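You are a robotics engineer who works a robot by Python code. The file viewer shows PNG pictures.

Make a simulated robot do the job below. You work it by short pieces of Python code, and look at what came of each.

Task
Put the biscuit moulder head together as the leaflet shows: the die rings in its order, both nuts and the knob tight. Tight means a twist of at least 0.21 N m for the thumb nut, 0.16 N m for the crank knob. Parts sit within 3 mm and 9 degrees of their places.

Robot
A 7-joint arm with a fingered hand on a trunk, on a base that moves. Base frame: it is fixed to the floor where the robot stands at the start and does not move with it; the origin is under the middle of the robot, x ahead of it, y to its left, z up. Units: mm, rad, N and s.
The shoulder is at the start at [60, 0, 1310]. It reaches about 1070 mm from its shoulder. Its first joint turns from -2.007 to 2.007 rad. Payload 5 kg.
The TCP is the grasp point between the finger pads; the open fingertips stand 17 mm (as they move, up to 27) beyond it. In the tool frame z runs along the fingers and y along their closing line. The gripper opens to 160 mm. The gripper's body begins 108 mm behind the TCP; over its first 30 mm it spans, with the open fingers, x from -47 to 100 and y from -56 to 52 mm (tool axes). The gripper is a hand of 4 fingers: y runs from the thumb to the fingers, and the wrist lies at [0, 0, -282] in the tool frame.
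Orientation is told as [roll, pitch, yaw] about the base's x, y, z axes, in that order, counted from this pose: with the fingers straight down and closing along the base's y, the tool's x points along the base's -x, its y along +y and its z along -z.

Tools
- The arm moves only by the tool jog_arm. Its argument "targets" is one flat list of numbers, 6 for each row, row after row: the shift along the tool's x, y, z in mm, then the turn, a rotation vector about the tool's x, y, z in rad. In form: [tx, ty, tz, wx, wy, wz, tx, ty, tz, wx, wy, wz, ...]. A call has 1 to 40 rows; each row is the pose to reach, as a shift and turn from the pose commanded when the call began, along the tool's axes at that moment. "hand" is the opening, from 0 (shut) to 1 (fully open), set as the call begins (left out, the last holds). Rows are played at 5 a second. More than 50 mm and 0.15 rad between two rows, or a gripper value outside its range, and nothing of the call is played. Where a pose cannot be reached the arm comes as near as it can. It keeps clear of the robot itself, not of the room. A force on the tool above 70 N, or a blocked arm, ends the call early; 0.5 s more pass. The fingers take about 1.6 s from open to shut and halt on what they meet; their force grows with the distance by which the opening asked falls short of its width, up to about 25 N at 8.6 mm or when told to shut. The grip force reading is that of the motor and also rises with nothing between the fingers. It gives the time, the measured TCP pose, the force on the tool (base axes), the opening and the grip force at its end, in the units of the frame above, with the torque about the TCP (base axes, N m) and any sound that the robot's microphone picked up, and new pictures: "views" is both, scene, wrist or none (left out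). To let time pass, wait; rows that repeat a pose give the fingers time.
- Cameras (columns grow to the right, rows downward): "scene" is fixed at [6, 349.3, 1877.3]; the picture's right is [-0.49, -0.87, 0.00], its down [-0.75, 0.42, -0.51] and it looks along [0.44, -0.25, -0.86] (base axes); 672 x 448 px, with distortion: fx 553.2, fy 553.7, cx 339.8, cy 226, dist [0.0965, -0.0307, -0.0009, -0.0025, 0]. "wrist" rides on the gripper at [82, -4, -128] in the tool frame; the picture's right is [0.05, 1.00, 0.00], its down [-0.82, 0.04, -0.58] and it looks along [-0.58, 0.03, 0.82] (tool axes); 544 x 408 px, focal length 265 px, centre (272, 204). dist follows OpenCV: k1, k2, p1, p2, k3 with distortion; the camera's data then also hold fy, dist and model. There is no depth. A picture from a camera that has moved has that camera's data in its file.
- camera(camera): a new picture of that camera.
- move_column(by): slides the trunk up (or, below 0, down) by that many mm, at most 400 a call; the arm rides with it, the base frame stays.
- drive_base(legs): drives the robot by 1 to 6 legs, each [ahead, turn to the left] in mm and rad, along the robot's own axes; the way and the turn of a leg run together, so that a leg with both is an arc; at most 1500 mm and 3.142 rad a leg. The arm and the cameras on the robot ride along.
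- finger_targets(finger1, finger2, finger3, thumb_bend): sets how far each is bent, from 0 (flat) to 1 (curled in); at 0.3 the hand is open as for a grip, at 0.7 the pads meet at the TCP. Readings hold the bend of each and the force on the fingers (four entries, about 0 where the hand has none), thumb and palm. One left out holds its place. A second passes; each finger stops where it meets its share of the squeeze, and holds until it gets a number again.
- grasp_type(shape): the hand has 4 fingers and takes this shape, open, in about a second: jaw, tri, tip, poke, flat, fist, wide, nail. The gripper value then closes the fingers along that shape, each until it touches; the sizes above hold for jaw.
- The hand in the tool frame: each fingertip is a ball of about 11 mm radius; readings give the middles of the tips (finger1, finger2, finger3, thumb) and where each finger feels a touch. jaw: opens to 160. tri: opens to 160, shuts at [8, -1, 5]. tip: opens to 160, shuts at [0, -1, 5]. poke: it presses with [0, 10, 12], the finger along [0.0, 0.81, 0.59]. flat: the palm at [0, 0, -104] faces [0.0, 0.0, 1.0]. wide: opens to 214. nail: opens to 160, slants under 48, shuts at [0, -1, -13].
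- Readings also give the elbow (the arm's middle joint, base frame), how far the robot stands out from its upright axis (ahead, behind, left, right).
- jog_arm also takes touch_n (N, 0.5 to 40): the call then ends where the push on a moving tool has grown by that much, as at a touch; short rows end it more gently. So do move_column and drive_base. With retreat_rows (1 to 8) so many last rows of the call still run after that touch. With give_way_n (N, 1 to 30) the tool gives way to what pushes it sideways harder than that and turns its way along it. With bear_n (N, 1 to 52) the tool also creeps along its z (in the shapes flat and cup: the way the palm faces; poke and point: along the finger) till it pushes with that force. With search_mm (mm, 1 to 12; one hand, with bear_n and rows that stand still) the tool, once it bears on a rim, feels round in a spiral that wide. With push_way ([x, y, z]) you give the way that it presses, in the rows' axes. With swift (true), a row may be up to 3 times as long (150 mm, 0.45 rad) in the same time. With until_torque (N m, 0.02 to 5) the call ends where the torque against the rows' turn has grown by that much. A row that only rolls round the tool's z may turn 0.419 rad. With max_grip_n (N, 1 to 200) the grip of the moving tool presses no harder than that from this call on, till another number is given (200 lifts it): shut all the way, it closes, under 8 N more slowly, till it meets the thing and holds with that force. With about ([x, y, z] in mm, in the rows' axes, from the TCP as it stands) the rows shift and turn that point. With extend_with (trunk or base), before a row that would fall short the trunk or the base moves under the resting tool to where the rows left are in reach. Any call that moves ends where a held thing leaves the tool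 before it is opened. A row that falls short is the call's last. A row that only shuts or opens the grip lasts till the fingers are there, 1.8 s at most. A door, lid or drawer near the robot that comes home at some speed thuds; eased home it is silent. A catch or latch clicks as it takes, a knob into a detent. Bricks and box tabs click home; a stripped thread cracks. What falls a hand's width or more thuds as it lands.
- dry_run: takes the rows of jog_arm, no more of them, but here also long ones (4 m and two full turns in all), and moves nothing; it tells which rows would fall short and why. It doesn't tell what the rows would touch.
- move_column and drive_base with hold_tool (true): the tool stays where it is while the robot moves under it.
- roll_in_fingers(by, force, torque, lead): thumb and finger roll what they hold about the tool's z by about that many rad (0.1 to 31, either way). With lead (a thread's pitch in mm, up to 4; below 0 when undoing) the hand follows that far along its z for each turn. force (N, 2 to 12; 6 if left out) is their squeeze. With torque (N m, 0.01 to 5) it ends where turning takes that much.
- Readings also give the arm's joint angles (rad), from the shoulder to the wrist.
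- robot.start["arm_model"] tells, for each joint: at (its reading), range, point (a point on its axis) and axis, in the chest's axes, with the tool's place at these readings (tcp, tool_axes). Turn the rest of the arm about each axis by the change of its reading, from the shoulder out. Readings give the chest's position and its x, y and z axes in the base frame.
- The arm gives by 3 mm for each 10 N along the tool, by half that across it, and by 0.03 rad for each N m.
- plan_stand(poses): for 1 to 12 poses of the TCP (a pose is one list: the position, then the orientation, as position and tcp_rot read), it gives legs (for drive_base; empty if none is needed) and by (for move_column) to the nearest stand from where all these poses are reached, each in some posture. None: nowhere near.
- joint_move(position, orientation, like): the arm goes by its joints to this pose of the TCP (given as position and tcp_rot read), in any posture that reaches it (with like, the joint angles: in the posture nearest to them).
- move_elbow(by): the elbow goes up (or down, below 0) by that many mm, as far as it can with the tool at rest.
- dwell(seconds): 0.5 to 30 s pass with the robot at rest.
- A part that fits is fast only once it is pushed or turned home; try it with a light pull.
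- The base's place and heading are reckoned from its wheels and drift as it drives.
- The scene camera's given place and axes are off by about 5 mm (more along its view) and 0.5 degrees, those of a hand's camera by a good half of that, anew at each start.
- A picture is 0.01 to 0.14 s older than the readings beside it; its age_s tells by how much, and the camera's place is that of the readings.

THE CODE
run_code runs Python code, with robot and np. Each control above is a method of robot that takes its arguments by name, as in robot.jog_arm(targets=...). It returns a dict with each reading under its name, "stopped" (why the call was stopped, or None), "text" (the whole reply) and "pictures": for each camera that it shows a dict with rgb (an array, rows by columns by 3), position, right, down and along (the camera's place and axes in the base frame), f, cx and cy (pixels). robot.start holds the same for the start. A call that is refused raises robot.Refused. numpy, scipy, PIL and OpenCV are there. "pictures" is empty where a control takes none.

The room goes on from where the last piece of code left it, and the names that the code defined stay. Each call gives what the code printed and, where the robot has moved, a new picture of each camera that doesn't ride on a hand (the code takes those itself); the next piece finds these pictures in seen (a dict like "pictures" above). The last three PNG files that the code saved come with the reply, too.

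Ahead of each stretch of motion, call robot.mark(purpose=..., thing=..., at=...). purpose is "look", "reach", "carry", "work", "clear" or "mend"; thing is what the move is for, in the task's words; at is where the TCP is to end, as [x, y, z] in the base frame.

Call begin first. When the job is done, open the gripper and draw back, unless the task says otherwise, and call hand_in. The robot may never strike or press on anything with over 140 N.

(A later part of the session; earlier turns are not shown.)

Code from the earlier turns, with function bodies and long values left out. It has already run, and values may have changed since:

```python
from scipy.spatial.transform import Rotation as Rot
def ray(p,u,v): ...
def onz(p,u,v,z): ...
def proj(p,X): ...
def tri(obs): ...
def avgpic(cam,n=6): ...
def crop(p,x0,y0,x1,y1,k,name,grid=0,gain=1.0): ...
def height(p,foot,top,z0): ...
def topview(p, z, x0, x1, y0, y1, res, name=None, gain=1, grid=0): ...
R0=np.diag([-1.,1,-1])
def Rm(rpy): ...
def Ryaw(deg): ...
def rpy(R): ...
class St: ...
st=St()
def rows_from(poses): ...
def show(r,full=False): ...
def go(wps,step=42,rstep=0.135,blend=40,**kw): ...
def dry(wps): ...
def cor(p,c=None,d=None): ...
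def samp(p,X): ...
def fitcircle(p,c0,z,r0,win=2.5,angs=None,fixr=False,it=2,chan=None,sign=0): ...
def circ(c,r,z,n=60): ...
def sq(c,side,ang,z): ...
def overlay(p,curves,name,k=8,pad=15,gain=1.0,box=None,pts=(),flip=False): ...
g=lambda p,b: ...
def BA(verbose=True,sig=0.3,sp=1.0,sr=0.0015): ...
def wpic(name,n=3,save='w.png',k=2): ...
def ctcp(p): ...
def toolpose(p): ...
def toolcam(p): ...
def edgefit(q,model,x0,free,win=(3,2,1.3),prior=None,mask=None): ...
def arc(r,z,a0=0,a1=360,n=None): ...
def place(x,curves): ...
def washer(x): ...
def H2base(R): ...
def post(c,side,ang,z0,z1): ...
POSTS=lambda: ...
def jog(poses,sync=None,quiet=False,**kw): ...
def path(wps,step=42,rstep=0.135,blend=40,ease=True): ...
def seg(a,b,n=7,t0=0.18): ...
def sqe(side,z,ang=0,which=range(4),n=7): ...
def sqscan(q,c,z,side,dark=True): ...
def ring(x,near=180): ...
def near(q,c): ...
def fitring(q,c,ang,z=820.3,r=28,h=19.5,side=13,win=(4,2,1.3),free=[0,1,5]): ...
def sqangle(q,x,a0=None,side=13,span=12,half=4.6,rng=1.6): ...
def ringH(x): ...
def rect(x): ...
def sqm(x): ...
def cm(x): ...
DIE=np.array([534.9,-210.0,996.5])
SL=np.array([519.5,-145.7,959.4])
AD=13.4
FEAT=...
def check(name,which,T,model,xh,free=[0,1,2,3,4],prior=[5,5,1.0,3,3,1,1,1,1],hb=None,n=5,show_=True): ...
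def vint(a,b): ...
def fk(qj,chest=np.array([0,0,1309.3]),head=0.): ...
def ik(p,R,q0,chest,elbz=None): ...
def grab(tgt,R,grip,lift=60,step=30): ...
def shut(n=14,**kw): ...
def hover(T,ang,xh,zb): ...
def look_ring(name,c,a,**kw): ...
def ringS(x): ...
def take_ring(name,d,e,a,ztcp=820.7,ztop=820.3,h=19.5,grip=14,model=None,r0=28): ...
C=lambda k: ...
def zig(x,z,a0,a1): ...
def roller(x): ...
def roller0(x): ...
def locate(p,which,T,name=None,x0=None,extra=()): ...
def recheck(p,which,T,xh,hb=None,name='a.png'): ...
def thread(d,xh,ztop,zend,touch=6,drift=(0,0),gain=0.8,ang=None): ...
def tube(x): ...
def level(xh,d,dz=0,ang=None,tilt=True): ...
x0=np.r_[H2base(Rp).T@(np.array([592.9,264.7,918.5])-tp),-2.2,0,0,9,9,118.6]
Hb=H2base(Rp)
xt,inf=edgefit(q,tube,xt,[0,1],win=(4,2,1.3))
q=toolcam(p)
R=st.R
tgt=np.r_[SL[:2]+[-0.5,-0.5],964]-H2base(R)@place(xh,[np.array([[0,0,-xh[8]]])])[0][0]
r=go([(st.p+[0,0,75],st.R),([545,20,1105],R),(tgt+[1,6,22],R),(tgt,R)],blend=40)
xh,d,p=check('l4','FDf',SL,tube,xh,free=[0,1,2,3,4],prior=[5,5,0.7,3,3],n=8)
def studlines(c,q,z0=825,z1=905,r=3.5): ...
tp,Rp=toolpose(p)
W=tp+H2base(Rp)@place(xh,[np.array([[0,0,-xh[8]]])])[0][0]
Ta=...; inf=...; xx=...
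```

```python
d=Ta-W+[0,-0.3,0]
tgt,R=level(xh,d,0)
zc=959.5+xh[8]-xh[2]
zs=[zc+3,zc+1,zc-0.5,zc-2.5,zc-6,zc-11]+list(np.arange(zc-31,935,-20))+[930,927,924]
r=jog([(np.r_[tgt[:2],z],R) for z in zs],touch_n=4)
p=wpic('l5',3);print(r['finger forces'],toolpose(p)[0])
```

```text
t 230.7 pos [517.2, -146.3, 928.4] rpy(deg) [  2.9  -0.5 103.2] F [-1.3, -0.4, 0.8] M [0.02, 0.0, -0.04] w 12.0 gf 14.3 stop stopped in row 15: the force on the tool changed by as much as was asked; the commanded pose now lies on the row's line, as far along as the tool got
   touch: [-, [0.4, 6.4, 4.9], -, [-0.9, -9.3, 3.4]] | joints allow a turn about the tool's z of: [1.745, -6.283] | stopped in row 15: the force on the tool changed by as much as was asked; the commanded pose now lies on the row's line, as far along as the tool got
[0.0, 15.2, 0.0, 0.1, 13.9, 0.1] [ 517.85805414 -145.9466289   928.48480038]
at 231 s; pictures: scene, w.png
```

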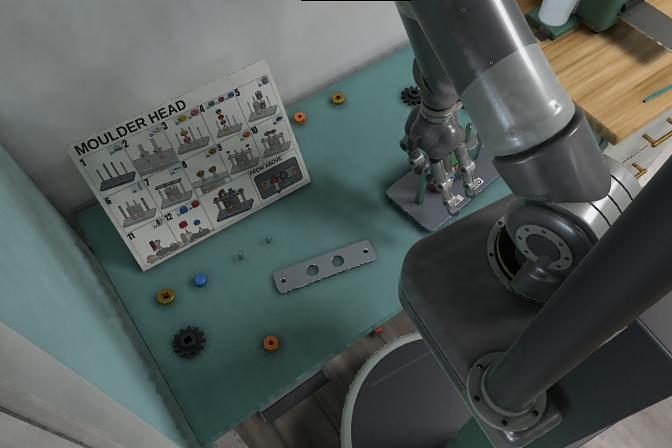

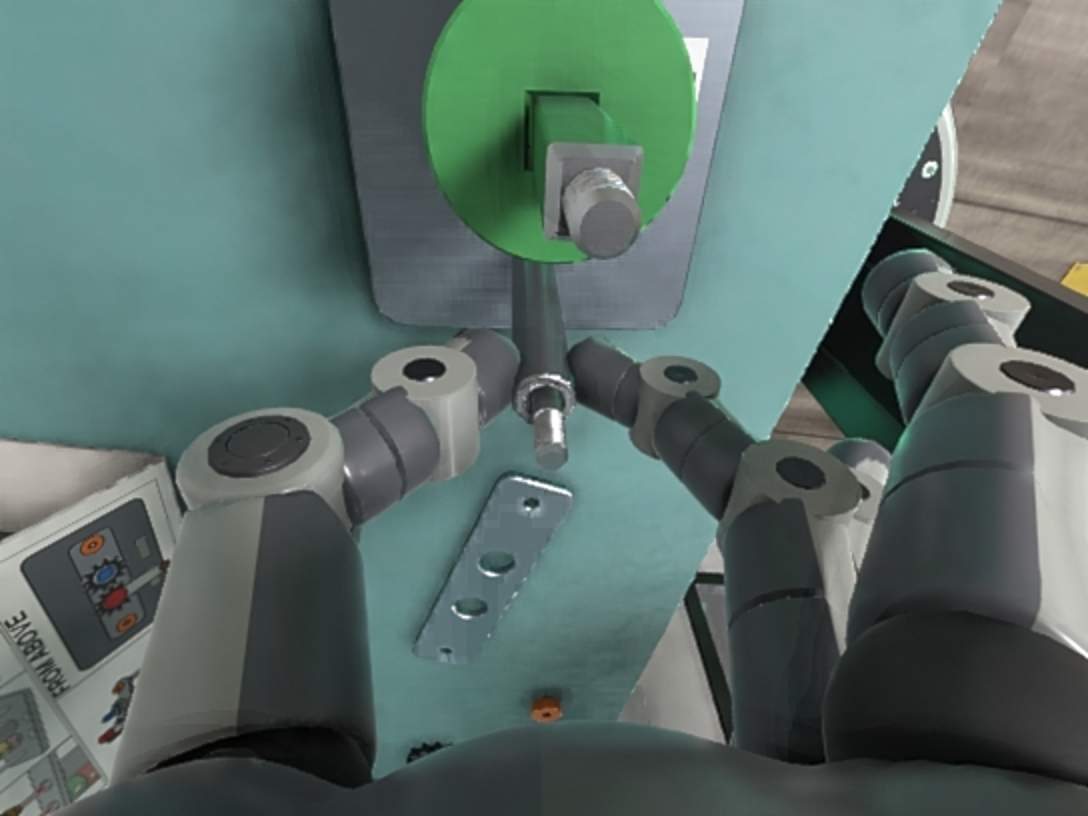

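```python
robot.mark(purpose='clear',thing='spacer tube (second)',at=[518,-146,1010])
r=jog([(st.p,st.R)],hand=38/160)
# x: 6 half length, 7 half width, 8 thickness, 9 big r, 10 small r, 11 big offset, 12 small offset
def bridge(x,parts='ebsn',bottom=()):
    L,Wd,h=x[6],x[7],x[8];cs=[]
    if 'e' in parts: cs+=[seg([-L+12,s_*Wd,0],[L-12,s_*Wd,0],40,0) for s_ in(1,-1)]
    if 'n' in parts: cs+=[seg([s_*L,-Wd+10,0],[s_*L,Wd-10,0],8,0) for s_ in(1,-1)]
    if 'b' in parts: cs+=[arc(x[9],0,0,360,37)+[s_*x[11],0,0] for s_ in(1,-1)]
    if 's' in parts: cs+=[arc(x[10],0,0,360,17)+[s_*x[12],0,0] for s_ in(1,-1)]
    for s_ in bottom: cs+=[seg([-L+12,s_*Wd,-h],[L-12,s_*Wd,-h],40,0)]
    return place(x,cs)
inimg=lambda uv:(uv[:,0]>3)&(uv[:,0]<540)&(uv[:,1]>3)&(uv[:,1]<400)
xb0=np.array([485.8,115.9,807,0,0,83,112,27,8,12.5,5,29,95])
for k in ('c1','c4','b1','k1'):
    q=C(k);xb,inf=edgefit(q,bridge,xb0,[0,1,5,6,7,9,10,11,12] if k in('c1','c4') else [0,1,5,7,9,10],win=(3,2,1.3),mask=inimg);print(k,xb.round(2),inf)
    if k=='c1': overlay(q,bridge(xb),'a.png',k=8,gain=1.1)
q=C('b2');xb,inf=edgefit(q,bridge,xb0,[0,1,5],win=(5,3,1.3),mask=inimg);overlay(q,bridge(xb,bottom=(1,)),'b.png',k=6,box=(0,0,160,230),gain=1.3)
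```

```text
t 232.2 pos [517.5, -146.2, 928.2] rpy(deg) [  2.9  -0.5 103.2] F [0.2, -0.1, 0.4] M [-0.01, 0.03, 0.0] w 36.7 gf 0.2 stop None
   mean force: [-0.23, -0.02, 0.53] | joints allow a turn about the tool's z of: [1.745, -6.283]
c1 [486.34 115.4  807.     0.     0.    82.98 112.35  26.51   8.    13.26   4.34  28.88  94.45] {'n': 204, 'N': 204, 'good': 0.97, 'rms': 0.29}
c4 [487.33 116.47 807.     0.     0.    83.23 112.22  26.45   8.    13.27   4.73  29.07  94.28] {'n': 154, 'N': 204, 'good': 0.81, 'rms': 0.52}
b1 [484.87 115.45 807.     0.     0.    82.77 112.    26.64   8.    13.19   4.85  29.    95.  ] {'n': 135, 'N': 204, 'good': 0.9, 'rms': 0.4}
k1 [485.89 115.16 807.     0.     0.    82.98 112.    26.46   8.    13.47   4.77  29.    95.  ] {'n': 158, 'N': 204, 'good': 0.85, 'rms': 0.41}
at 232 s; pictures: scene, a.png, b.png
```

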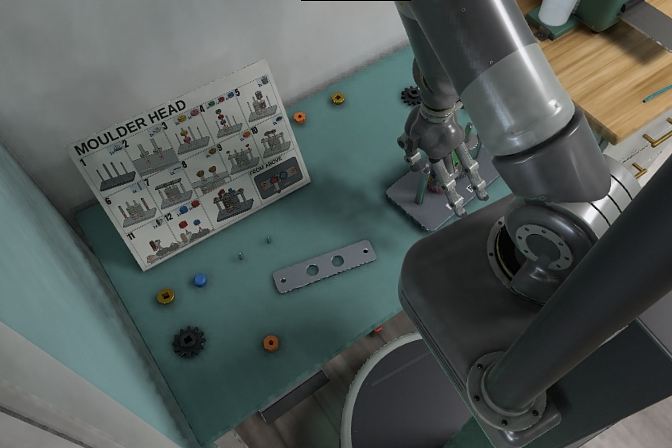

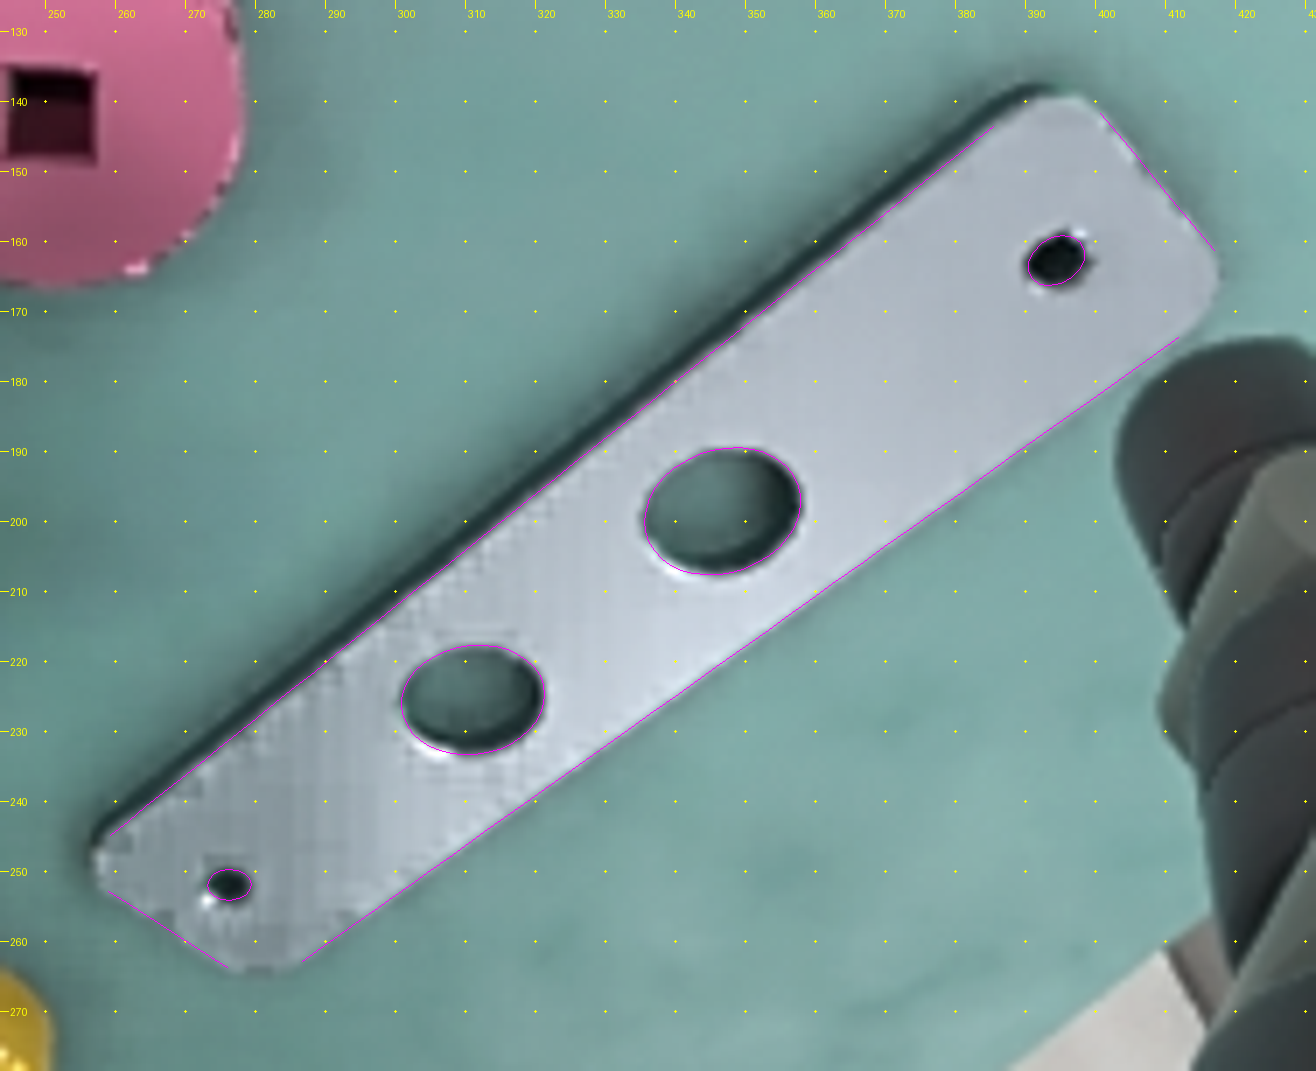

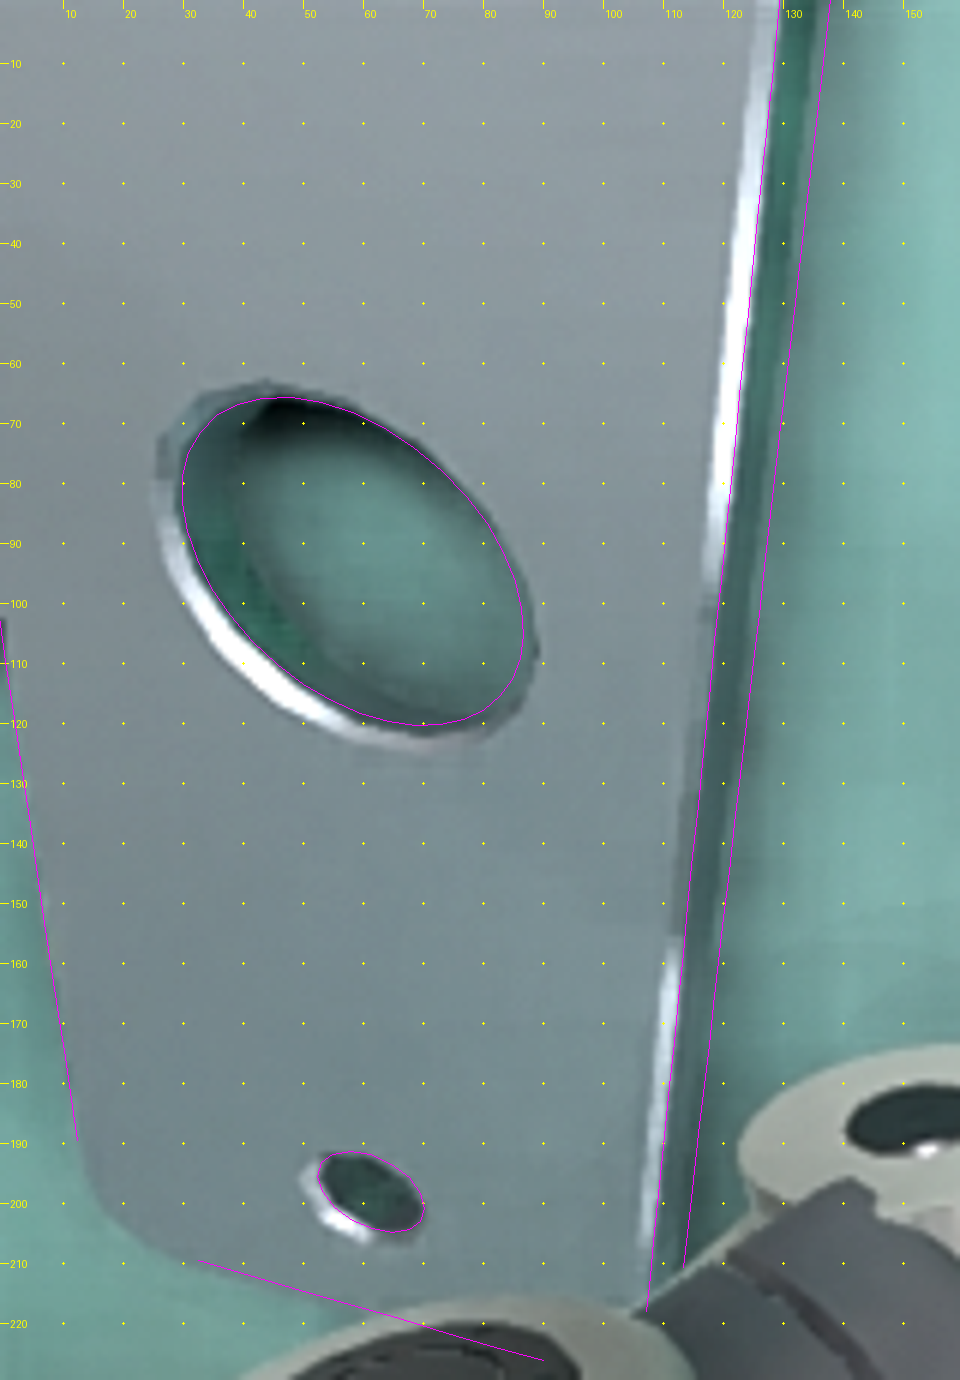

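```python
robot.mark(purpose='reach',thing='bridge plate',at=[486,116,817])
R=Rot.from_euler('z',83,degrees=True).as_matrix()@Rot.from_euler('x',1.4,degrees=True).as_matrix()@R0
print('finger/thumb heights',(R@[0,38,6.2])[2],(R@[0,-40,4])[2])
tgt=np.r_[486,115.5,900]-R@np.array([0,-1,0])*[1,1,0]
r=go([(np.r_[st.p[:2],1025],Ryaw(103.4)),(tgt+[4,-40,100],R),(tgt,R)],blend=35)
r=robot.grasp_type(shape='jaw');st.r=r
p=wpic('m1',5);q=cor(p);tp,Rp=toolpose(p);print(tp,r['joint angles'],r['fingertips'])
xb0=np.array([486,115.5,807,0,0,83,112.4,26.55,8,13.25,4.6,29,94.7])
xb,inf=edgefit(q,bridge,xb0,[0,1,5],win=(4,2,1.3),mask=inimg);print(xb.round(2),inf)
```

```text
finger/thumb heights -5.269726466842515 -4.9760930852308585
t 235.2 pos [483.1, 117.6, 900.0] rpy(deg) [ 1.5 -0.3 82.9] F [-0.4, 0.5, -0.3] M [0.0, 0.02, 0.01] w 36.6 gf 0.2 stop None
   joints allow a turn about the tool's z of: [0.698, -6.283]
[484.89942986 117.35620337 899.91555639] [-1.091, 0.895, -0.599, 2.318, 1.356, 0.557, 2.316] [[30.1, 91.9, 5.8], [-0.3, 89.3, 6.4], [-29.9, 92.5, 6.3], [-0.3, -88.9, 5.5]]
[485.57 115.56 807.     0.     0.    82.95 112.4   26.55   8.    13.25   4.6   29.    94.7 ] {'n': 173, 'N': 204, 'good': 0.9, 'rms': 0.4}
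at 236 s; pictures: scene, w.png
```

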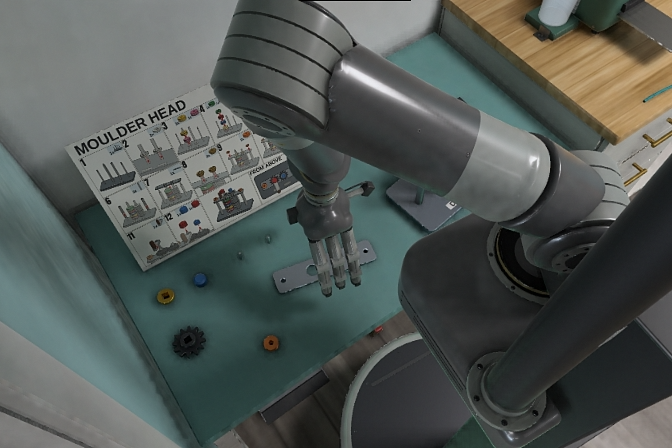

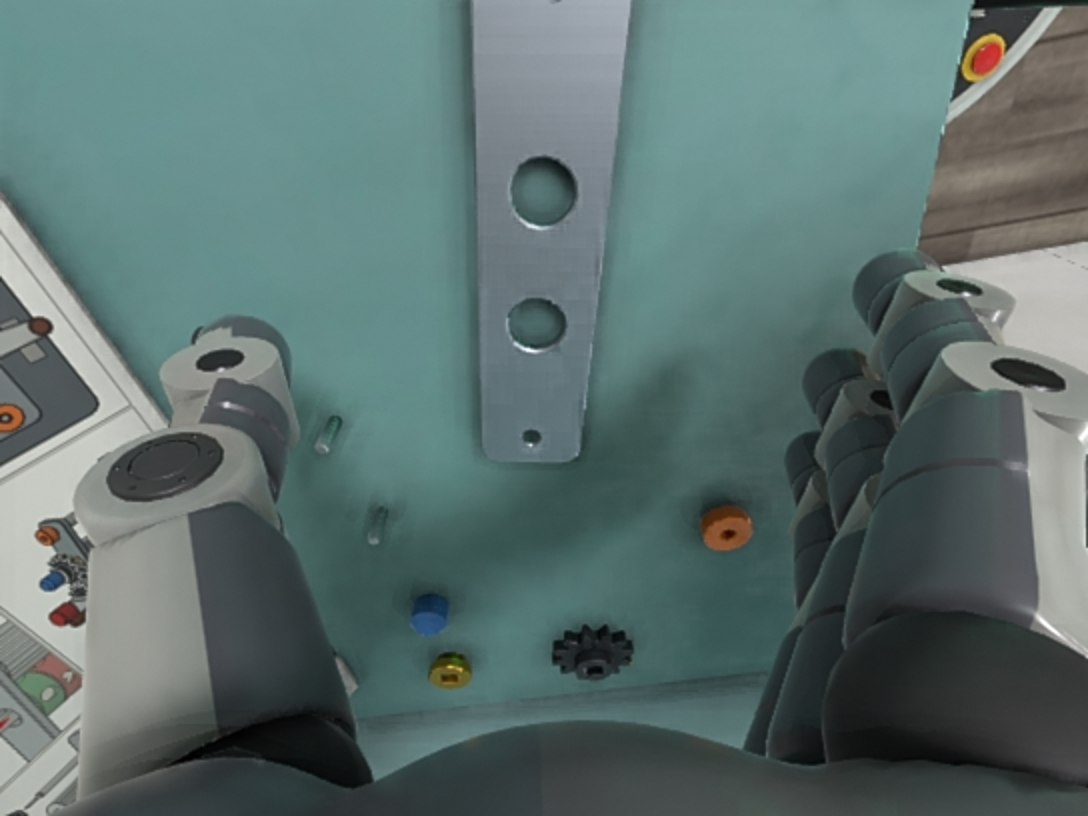

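```python
d=np.r_[xb[:2]-(tp+Rp@[0,-1,5])[:2],0];print(d)
r=go([(np.r_[(st.p+d*0.8)[:2],828],st.R)],step=16,hand=66/160)
p=wpic('m2',3,save=None);q=cor(p);tp,Rp=toolpose(p);xb,inf=edgefit(q,lambda x:bridge(x,'eb'),xb,[0,1,5],win=(4,2,1.3),mask=inimg);d=np.r_[xb[:2]-(tp+Rp@[0,-1,5])[:2],0];print(d,inf,r['fingertips'])
p0=st.p+d*0.8
r=jog([(np.r_[p0[:2],z],st.R) for z in (823,820,818,816,814,812)],touch_n=2.5)
p=wpic('m3',3);print(toolpose(p)[0],r['finger forces'])
```

```text
[-0.19051798 -1.7286578   0.        ]
t 238.0 pos [484.2, 116.6, 828.0] rpy(deg) [ 1.5 -0.3 82.9] F [0.1, 0.1, -0.1] M [0.0, -0.01, 0.01] w 72.5 gf 0.1 stop None
   joints allow a turn about the tool's z of: [2.094, -5.061]
[ 0.08243514 -1.18836028  0.        ] {'n': 147, 'N': 154, 'good': 0.63, 'rms': 0.6} [[30.8, 43.9, 6.1], [0.0, 44.0, 5.5], [-29.9, 43.5, 6.0], [-0.4, -51.1, 4.3]]
t 239.4 pos [485.1, 115.6, 820.7] rpy(deg) [ 1.4 -0.4 82.9] F [0.0, 0.7, 1.0] M [-0.03, 0.0, -0.02] w 65.7 gf 0.1 stop stopped in row 4: the force on the tool changed by as much as was asked; the commanded pose now lies on the row's line, as far along as the tool got
   touch: [-, -, -, [8.5, -52.4, 17.6]] | joints allow a turn about the tool's z of: [2.094, -5.061] | stopped in row 4: the force on the tool changed by as much as was asked; the commanded pose now lies on the row's line, as far along as the tool got
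[485.24294436 113.9194161  818.87100121] [0.0, 0.0, 0.1, 0.1, 0.5, 0.0]
at 239 s; pictures: scene, w.png
```

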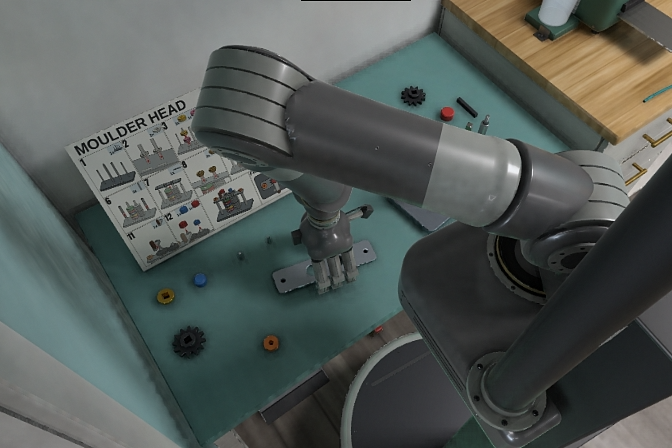

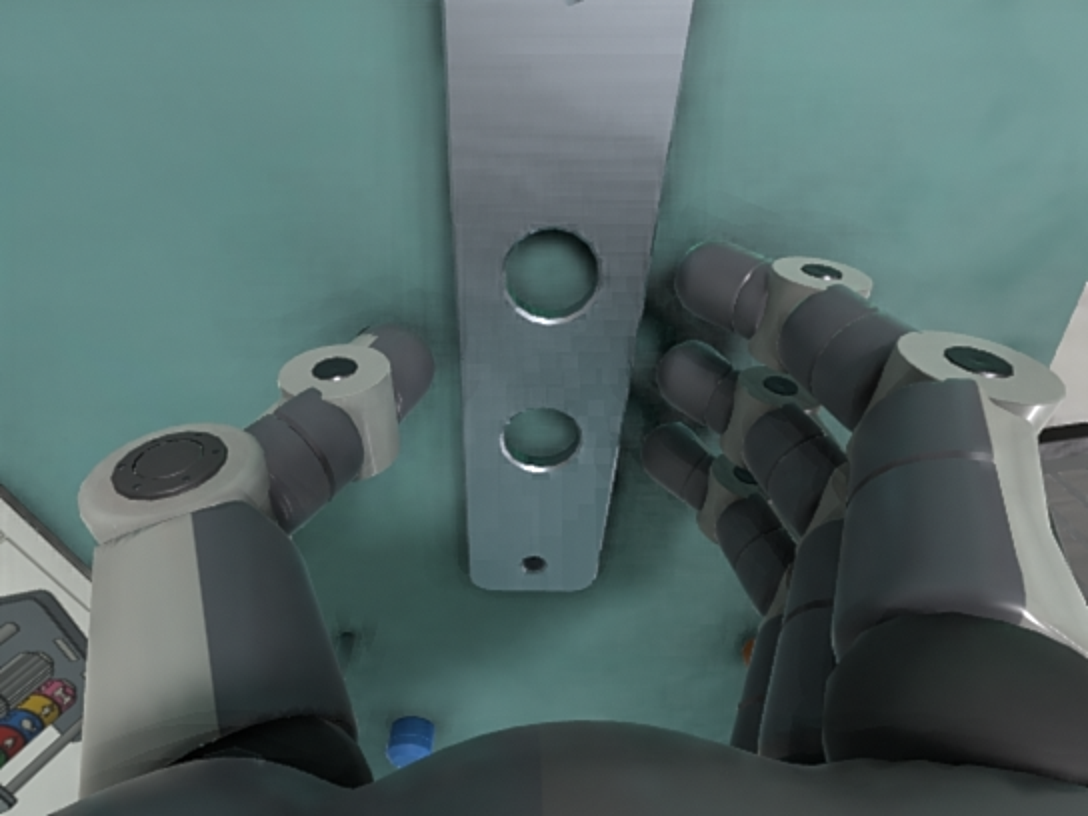

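```python
R=Ryaw(83)
r=jog([(st.p+[0,0,-0.6],R),(st.p+[0,0,-1.2],R)])
r=jog([(st.p,st.R)],hand=0,max_grip_n=18,bear_n=3);print(r['fingertips'],r['finger forces'])
robot.mark(purpose='carry',thing='bridge plate',at=[542,-238,953])
p0=st.p.copy()
r=jog([(p0+[0,0,k],st.R) for k in (3,8,14,16)])
p=wpic('m4',5);print(r['fingertips'],r['finger forces'])
```

```text
t 240.2 pos [484.4, 115.3, 818.5] rpy(deg) [-0.1 -0.2 82.8] F [0.5, -0.2, 0.9] M [-0.02, 0.05, 0.0] w 65.7 gf 0.0 stop None
   touch: [[35.1, 43.5, 18.9], [4.0, 42.9, 19.6], -, -] | joints allow a turn about the tool's z of: [2.094, -5.061]
t 241.8 pos [484.5, 113.8, 819.8] rpy(deg) [-0.1 -0.2 82.8] F [-0.8, 0.3, 5.3] M [0.01, 0.02, -0.01] w 45.0 gf 5.0 stop None
   touch: [[29.9, 26.5, 11.7], [0.5, 25.5, 12.5], [-29.9, 26.1, 12.5], [-0.2, -27.2, 12.1]] | joints allow a turn about the tool's z of: [2.094, -5.061]
[[29.8, 32.3, 6.8], [-0.1, 33.1, 6.1], [-30.0, 32.9, 5.6], [-0.2, -33.9, 3.7]] [1.6, 1.5, 1.7, 0.1, 3.9, 0.1]
t 243.0 pos [483.8, 115.4, 828.3] rpy(deg) [-0.1 -0.2 82.8] F [0.8, -0.3, 0.5] M [0.02, -0.02, 0.01] w 29.7 gf 0.0 stop stopped in row 4: the held thing left the tool; the commanded pose is now the measured one
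   joints allow a turn about the tool's z of: [2.094, -5.061] | stopped in row 4: the held thing left the tool; the commanded pose is now the measured one
[[29.5, 27.2, 6.0], [0.2, 26.3, 5.8], [-30.0, 24.5, 5.7], [0.3, -26.4, 4.0]] [0.1, 0.0, 0.0, 0.1, 0.0, 0.0]
at 244 s; pictures: scene, w.png
```

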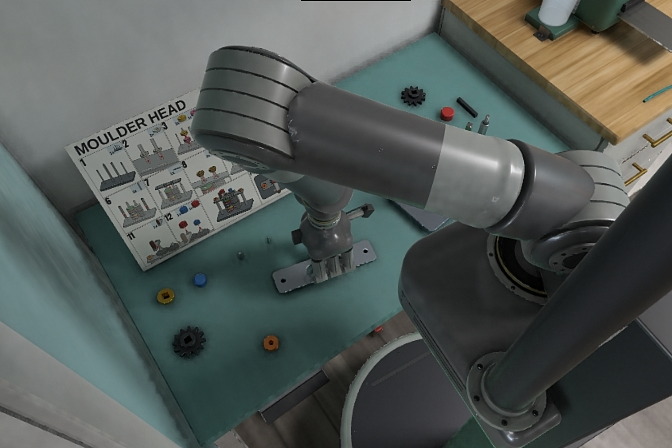

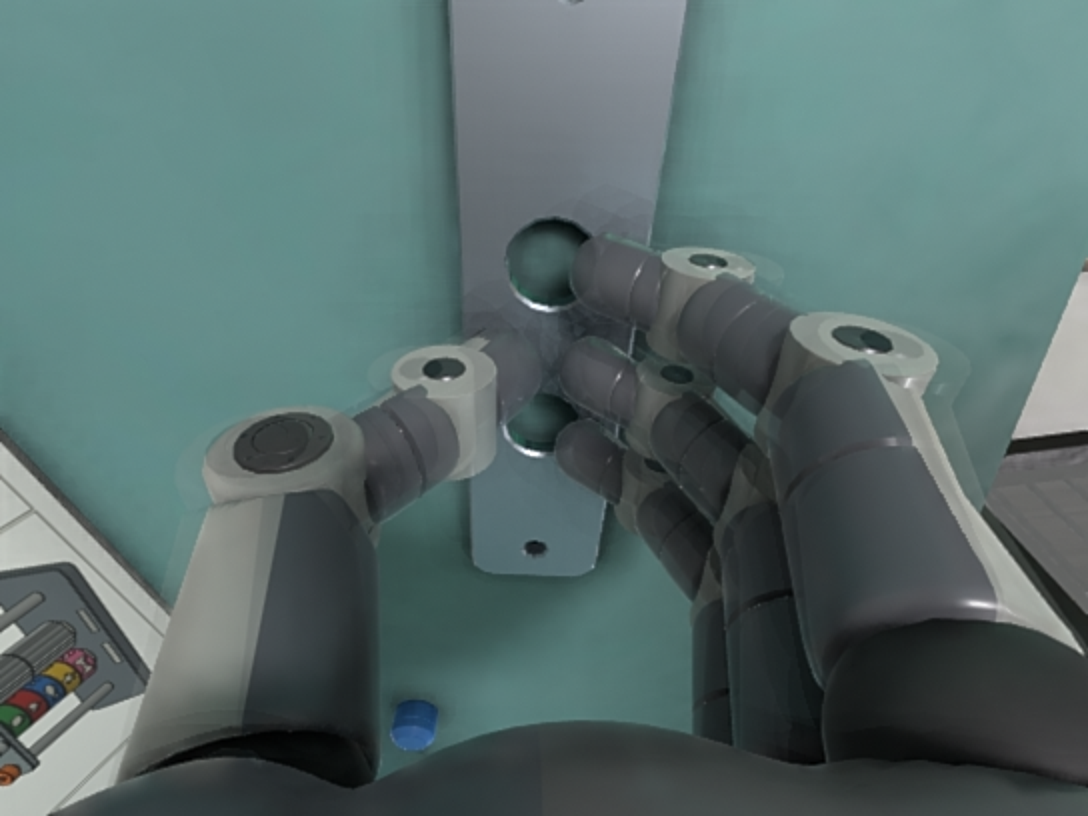

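```python
robot.mark(purpose='mend',thing='bridge plate',at=[486,116,800])
st.R=Ryaw(83);st.p=np.r_[p0[:2],828.3]
r=go([(st.p+[0,0,12],st.R)],step=12)
r=robot.grasp_type(shape='nail');st.r=r
r=jog([(st.p+[0,0,-k],st.R) for k in (2,4,6,8,10,12,14,15,16)],hand=62/160)
p=wpic('m5',4);q=cor(p);tp,Rp=toolpose(p);xb,inf=edgefit(q,lambda x:bridge(x,'eb'),xb,[0,1,5],win=(4,2,1.3),mask=inimg);d=np.r_[xb[:2]-(tp+Rp@[0,-1,0])[:2],0];print(xb.round(2),d,inf,r['fingertips'])
```

```text
t 245.0 pos [483.4, 115.7, 840.3] rpy(deg) [-0.2 -0.2 82.8] F [-0.3, -0.5, 0.2] M [0.02, 0.0, -0.02] w 0.0 gf 18.0 stop None
   joints allow a turn about the tool's z of: [2.094, -5.061]
t 248.2 pos [483.4, 114.7, 824.4] rpy(deg) [-0.1 -0.2 82.8] F [0.3, 0.5, 0.5] M [0.01, 0.0, -0.01] w 63.4 gf 0.1 stop None
   joints allow a turn about the tool's z of: [2.094, -5.061]
[485.8  115.08 807.     0.     0.    83.13 112.4   26.55   8.    13.25   4.6   29.    94.7 ] [0.33171243 0.69756858 0.        ] {'n': 148, 'N': 154, 'good': 0.7, 'rms': 0.57} [[30.2, 121.7, -11.8], [0.5, 37.5, -1.9], [-30.0, 120.7, -11.5], [-0.8, -42.9, 0.7]]
at 248 s; pictures: scene, w.png
```

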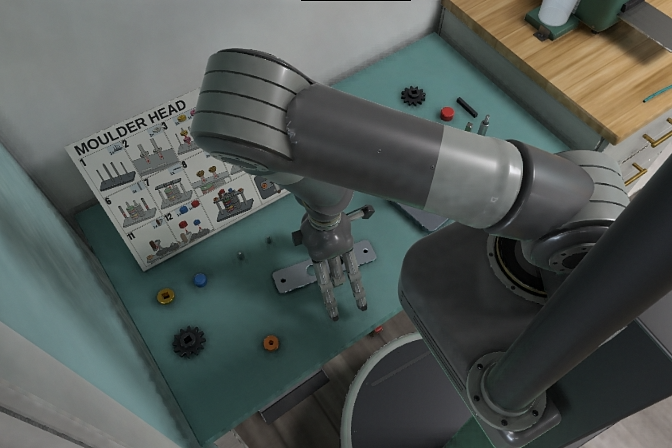

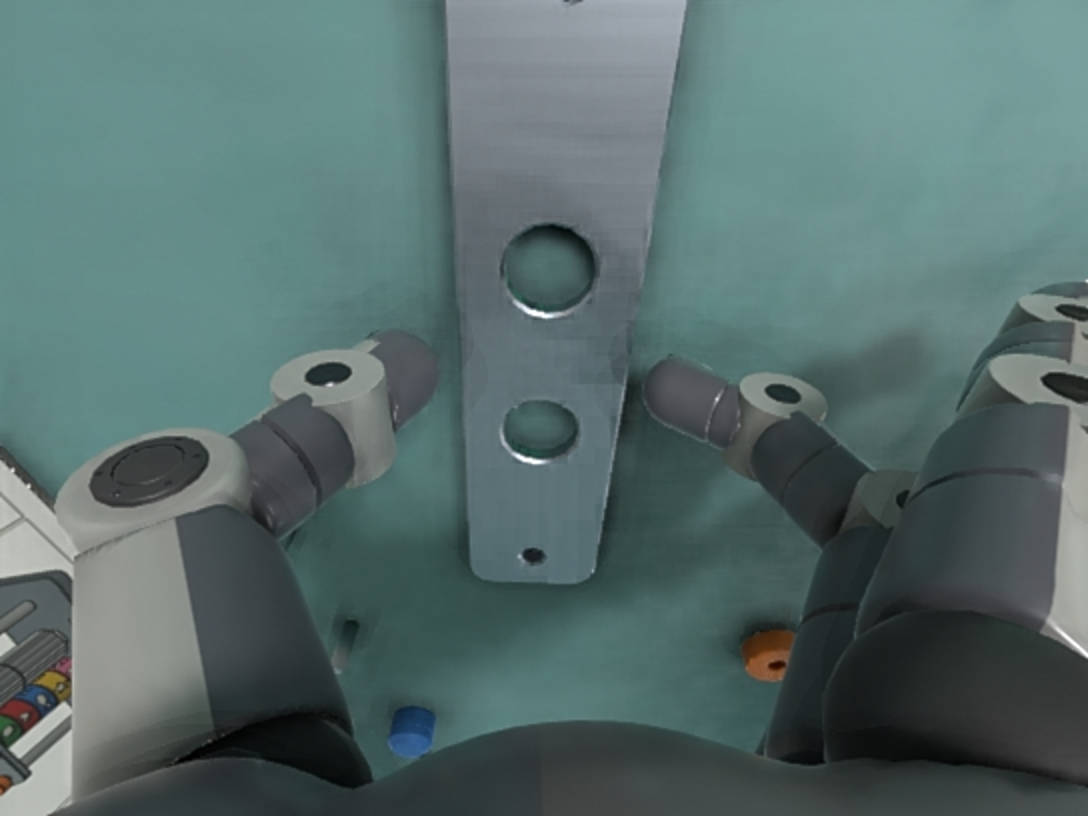

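```python
p0=st.p+d*0.8
r=jog([(np.r_[p0[:2],z],st.R) for z in (823,821,819.5,819)],hand=54/160)
p=wpic('m6',4,save=None);print(r['fingertips'],r['bend'])
q=toolcam(p);tp,Rp=toolpose(p)
crop(p,170,140,380,240,7,'a.png',10,1.3)
print(proj(q,[[0,27,0],[0,-27,0],[0,27,-5],[0,-27,-5]]))
```

```text
t 249.5 pos [482.9, 114.9, 817.6] rpy(deg) [-0.1 -0.2 82.8] F [-0.4, 0.3, 0.6] M [-0.01, 0.0, 0.03] w 53.7 gf 0.0 stop None
   joints allow a turn about the tool's z of: [2.094, -5.061]
[[30.5, 123.5, -13.0], [-0.1, 34.9, -6.9], [-30.3, 123.3, -13.7], [0.0, -38.0, -8.5]] [0.02, 0.61, 0.03, 0.45]
[[320.81806809 194.70715305]
 [226.96891688 190.5575897 ]
 [319.5633096  190.07819107]
 [228.16364216 185.99181629]]
at 250 s; pictures: scene, a.png
```

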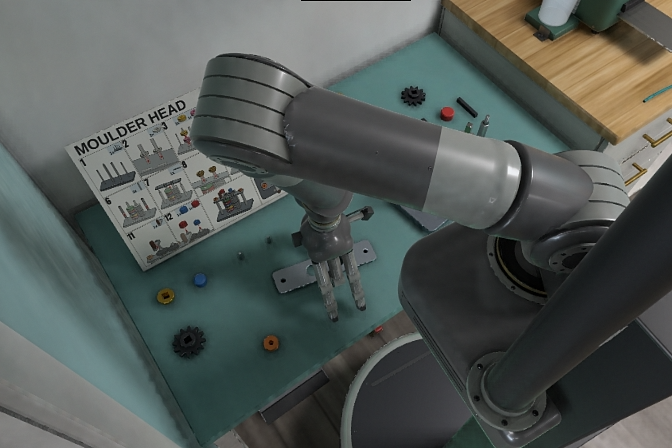

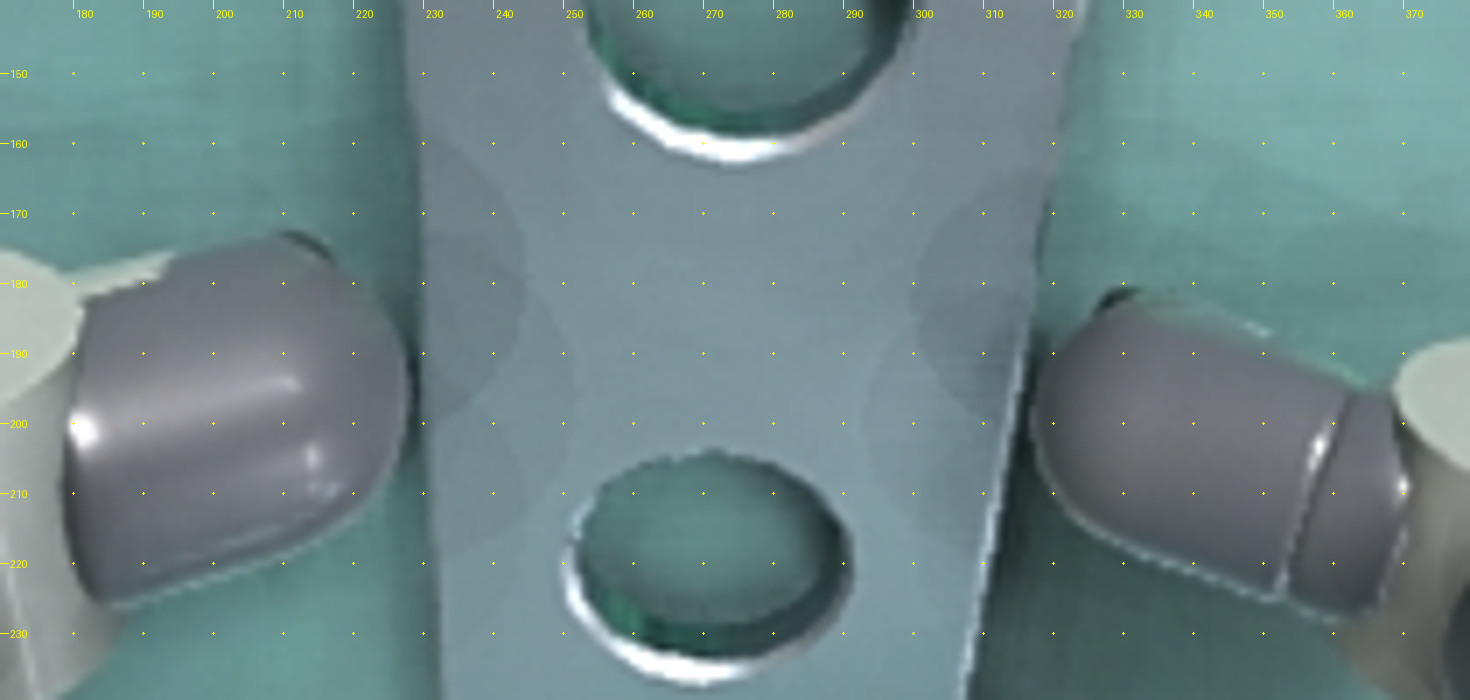

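```python
p0=st.p.copy()
r=jog([(np.r_[p0[:2],z],st.R) for z in (814,810,807,805,803,801,799)],touch_n=4)
p=wpic('m7',3,save=None);print(r['fingertips'],r['finger forces'],toolpose(p)[0])
crop(p,170,140,380,240,7,'a.png',10,1.3)
```

```text
t 251.2 pos [484.8, 116.1, 804.6] rpy(deg) [-0.2 -0.2 82.8] F [-0.9, 0.6, 1.4] M [-0.02, -0.01, -0.01] w 53.7 gf 0.1 stop stopped in row 6: the force on the tool changed by as much as was asked; the commanded pose now lies on the row's line, as far along as the tool got
   touch: [-, [6.5, 34.3, 4.8], -, [4.9, -35.3, 4.8]] | joints allow a turn about the tool's z of: [2.094, -5.061] | stopped in row 6: the force on the tool changed by as much as was asked; the commanded pose now lies on the row's line, as far along as the tool got
[[30.3, 125.7, -14.2], [0.3, 38.0, -7.1], [-30.5, 123.9, -14.8], [0.4, -39.9, -9.9]] [0.0, 0.3, 0.0, 0.0, 0.9, 0.0] [484.61889942 114.59888292 803.88628261]
at 251 s; pictures: scene, a.png
```

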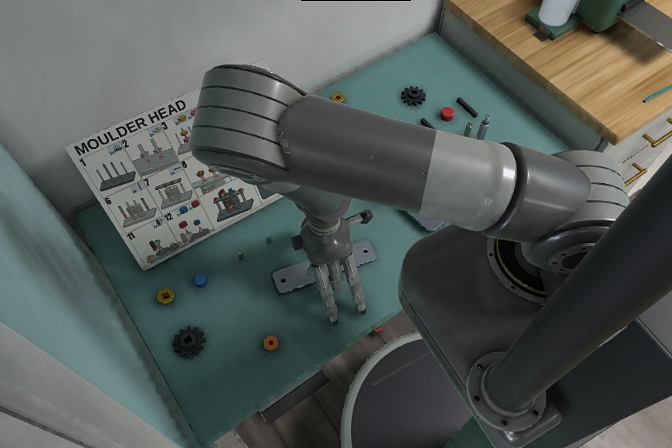

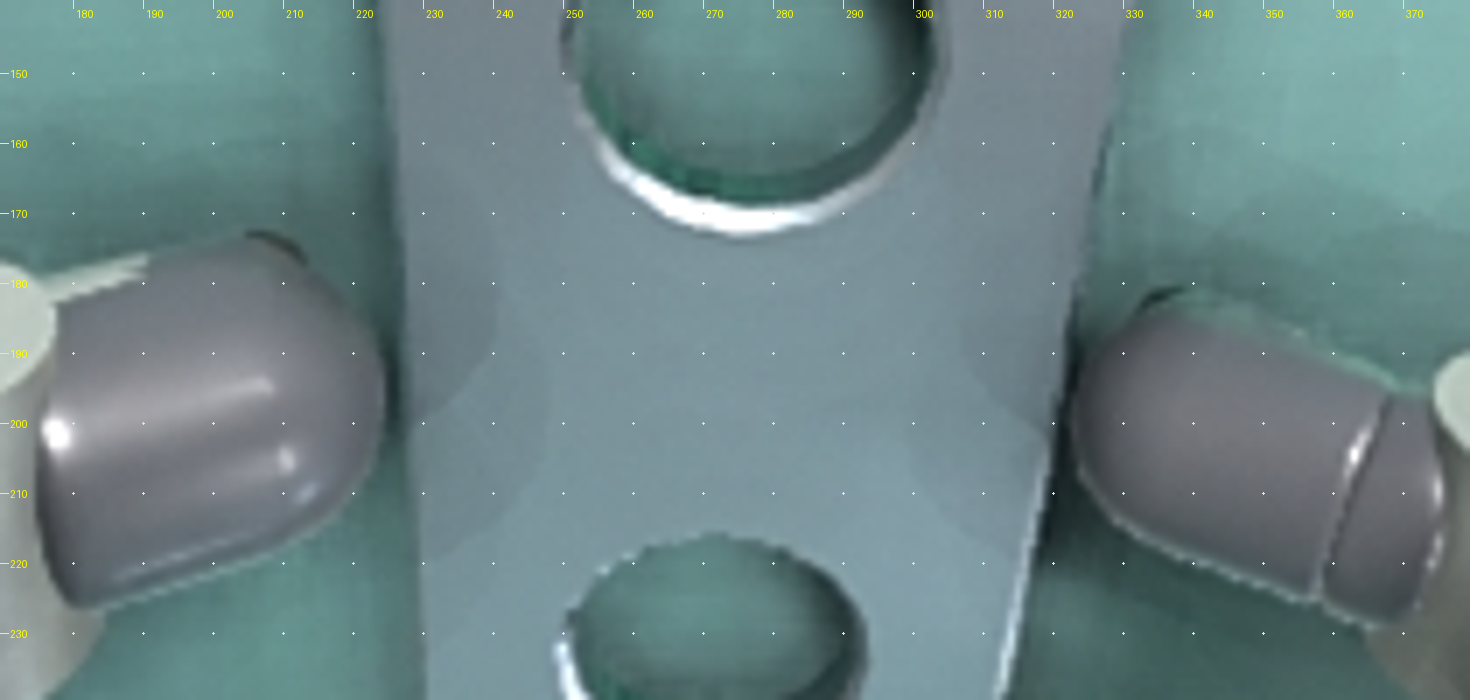

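```python
p0=st.p.copy()
r=jog([(p0+[0,0,-k],st.R) for k in (1.5,3,4,4.5,4.5)],hand=46/160);print(r['fingertips'],r['finger forces'])
p=wpic('m8',3,save=None);crop(p,170,140,380,240,7,'a.png',10,1.3)
```

```text
t 252.7 pos [482.4, 114.5, 803.9] rpy(deg) [ 0.3 -0.2 83. ] F [0.0, 1.6, 10.0] M [0.06, 0.49, -0.01] w 50.4 gf 5.2 stop None
   touch: [[28.9, 111.5, 3.4], [0.4, 26.8, -2.7], [-30.4, 110.0, 5.1], [-0.6, -28.1, -3.8]] | joints allow a turn about the tool's z of: [2.094, -5.061]
[[30.6, 110.8, -4.2], [0.1, 32.1, -9.2], [-29.8, 109.9, -4.4], [0.3, -36.2, -11.8]] [2.4, 1.7, 2.6, 0.0, 4.9, 0.0]
at 253 s; pictures: scene, a.png
```

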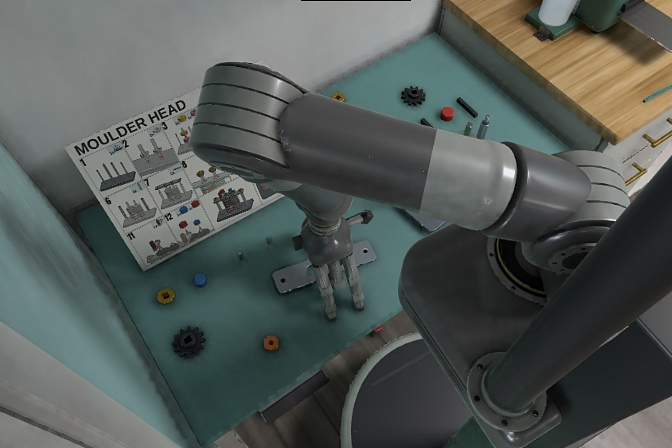

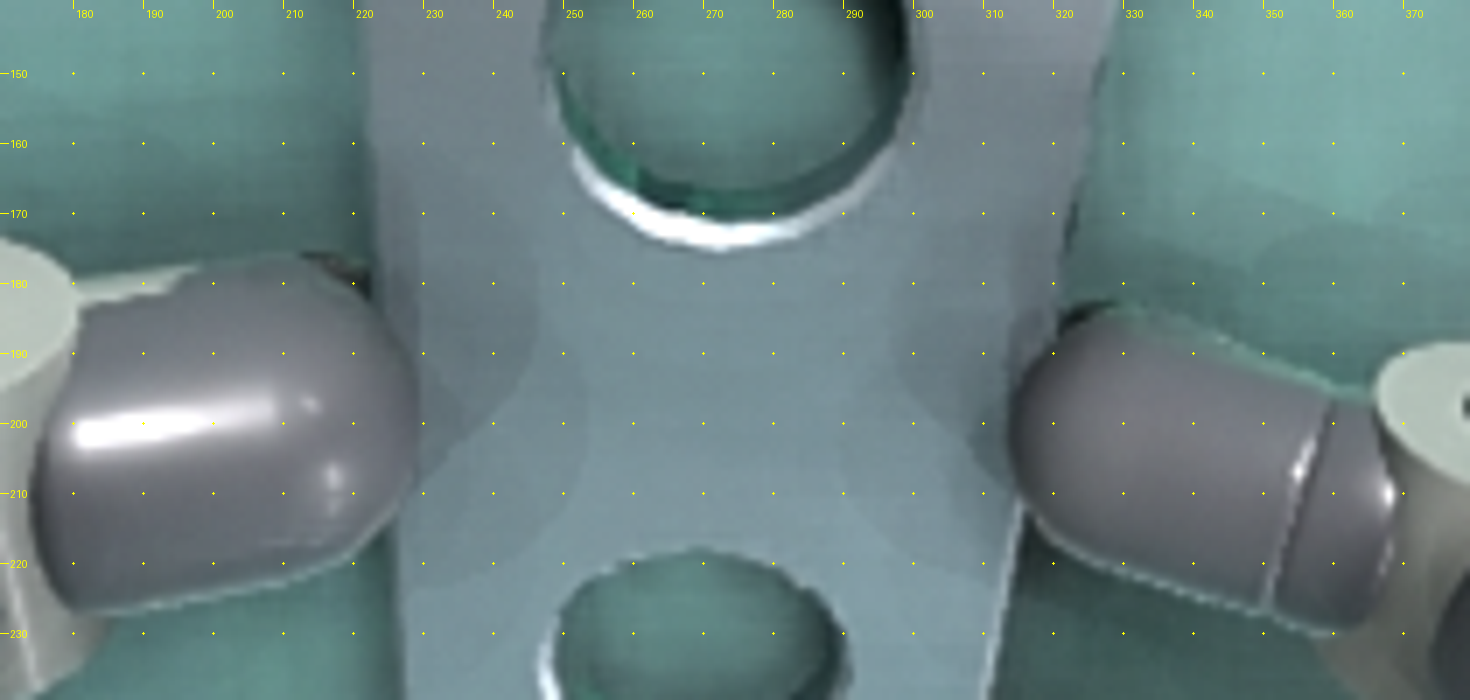

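```python
r=jog([(st.p,st.R)],hand=0,max_grip_n=16);print(r['fingertips'],r['finger forces'])
robot.mark(purpose='carry',thing='bridge plate',at=[542,-238,940])
p0=st.p.copy()
r=jog([(p0+[0,0,k],st.R) for k in (3,6,9,12,14)])
p=wpic('m9',5);print(r['fingertips'],r['finger forces'])
```

```text
t 253.4 pos [483.7, 115.1, 801.4] rpy(deg) [ 0.3 -0.3 82.9] F [1.8, 0.8, 7.1] M [0.04, 0.19, -0.03] w 49.9 gf 4.5 stop None
   mean force: [0.93, -0.14, 8.67] | touch: [[29.8, 114.4, 2.4], [0.1, 26.0, -4.1], [-30.7, 113.7, 3.0], [0.8, -27.8, -4.0]] | joints allow a turn about the tool's z of: [2.094, -5.061]
[[30.2, 114.8, -6.0], [-0.1, 33.1, -10.0], [-29.3, 114.0, -6.0], [0.0, -35.5, -13.6]] [0.9, 4.4, 1.1, 0.0, 4.1, 0.1]
t 254.8 pos [483.9, 115.4, 811.3] rpy(deg) [ 0.  -0.2 82.8] F [-0.1, -0.7, 0.5] M [0.01, -0.01, -0.01] w 26.0 gf 0.0 stop stopped in row 5: the held thing left the tool; the commanded pose is now the measured one
   joints allow a turn about the tool's z of: [2.094, -5.061] | stopped in row 5: the held thing left the tool; the commanded pose is now the measured one
[[29.5, 124.0, -14.3], [0.1, 20.7, -11.8], [-29.3, 123.5, -13.5], [0.1, -26.5, -14.1]] [0.0, 0.0, 0.0, 0.0, 0.0, 0.1]
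at 256 s; pictures: scene, w.png
```

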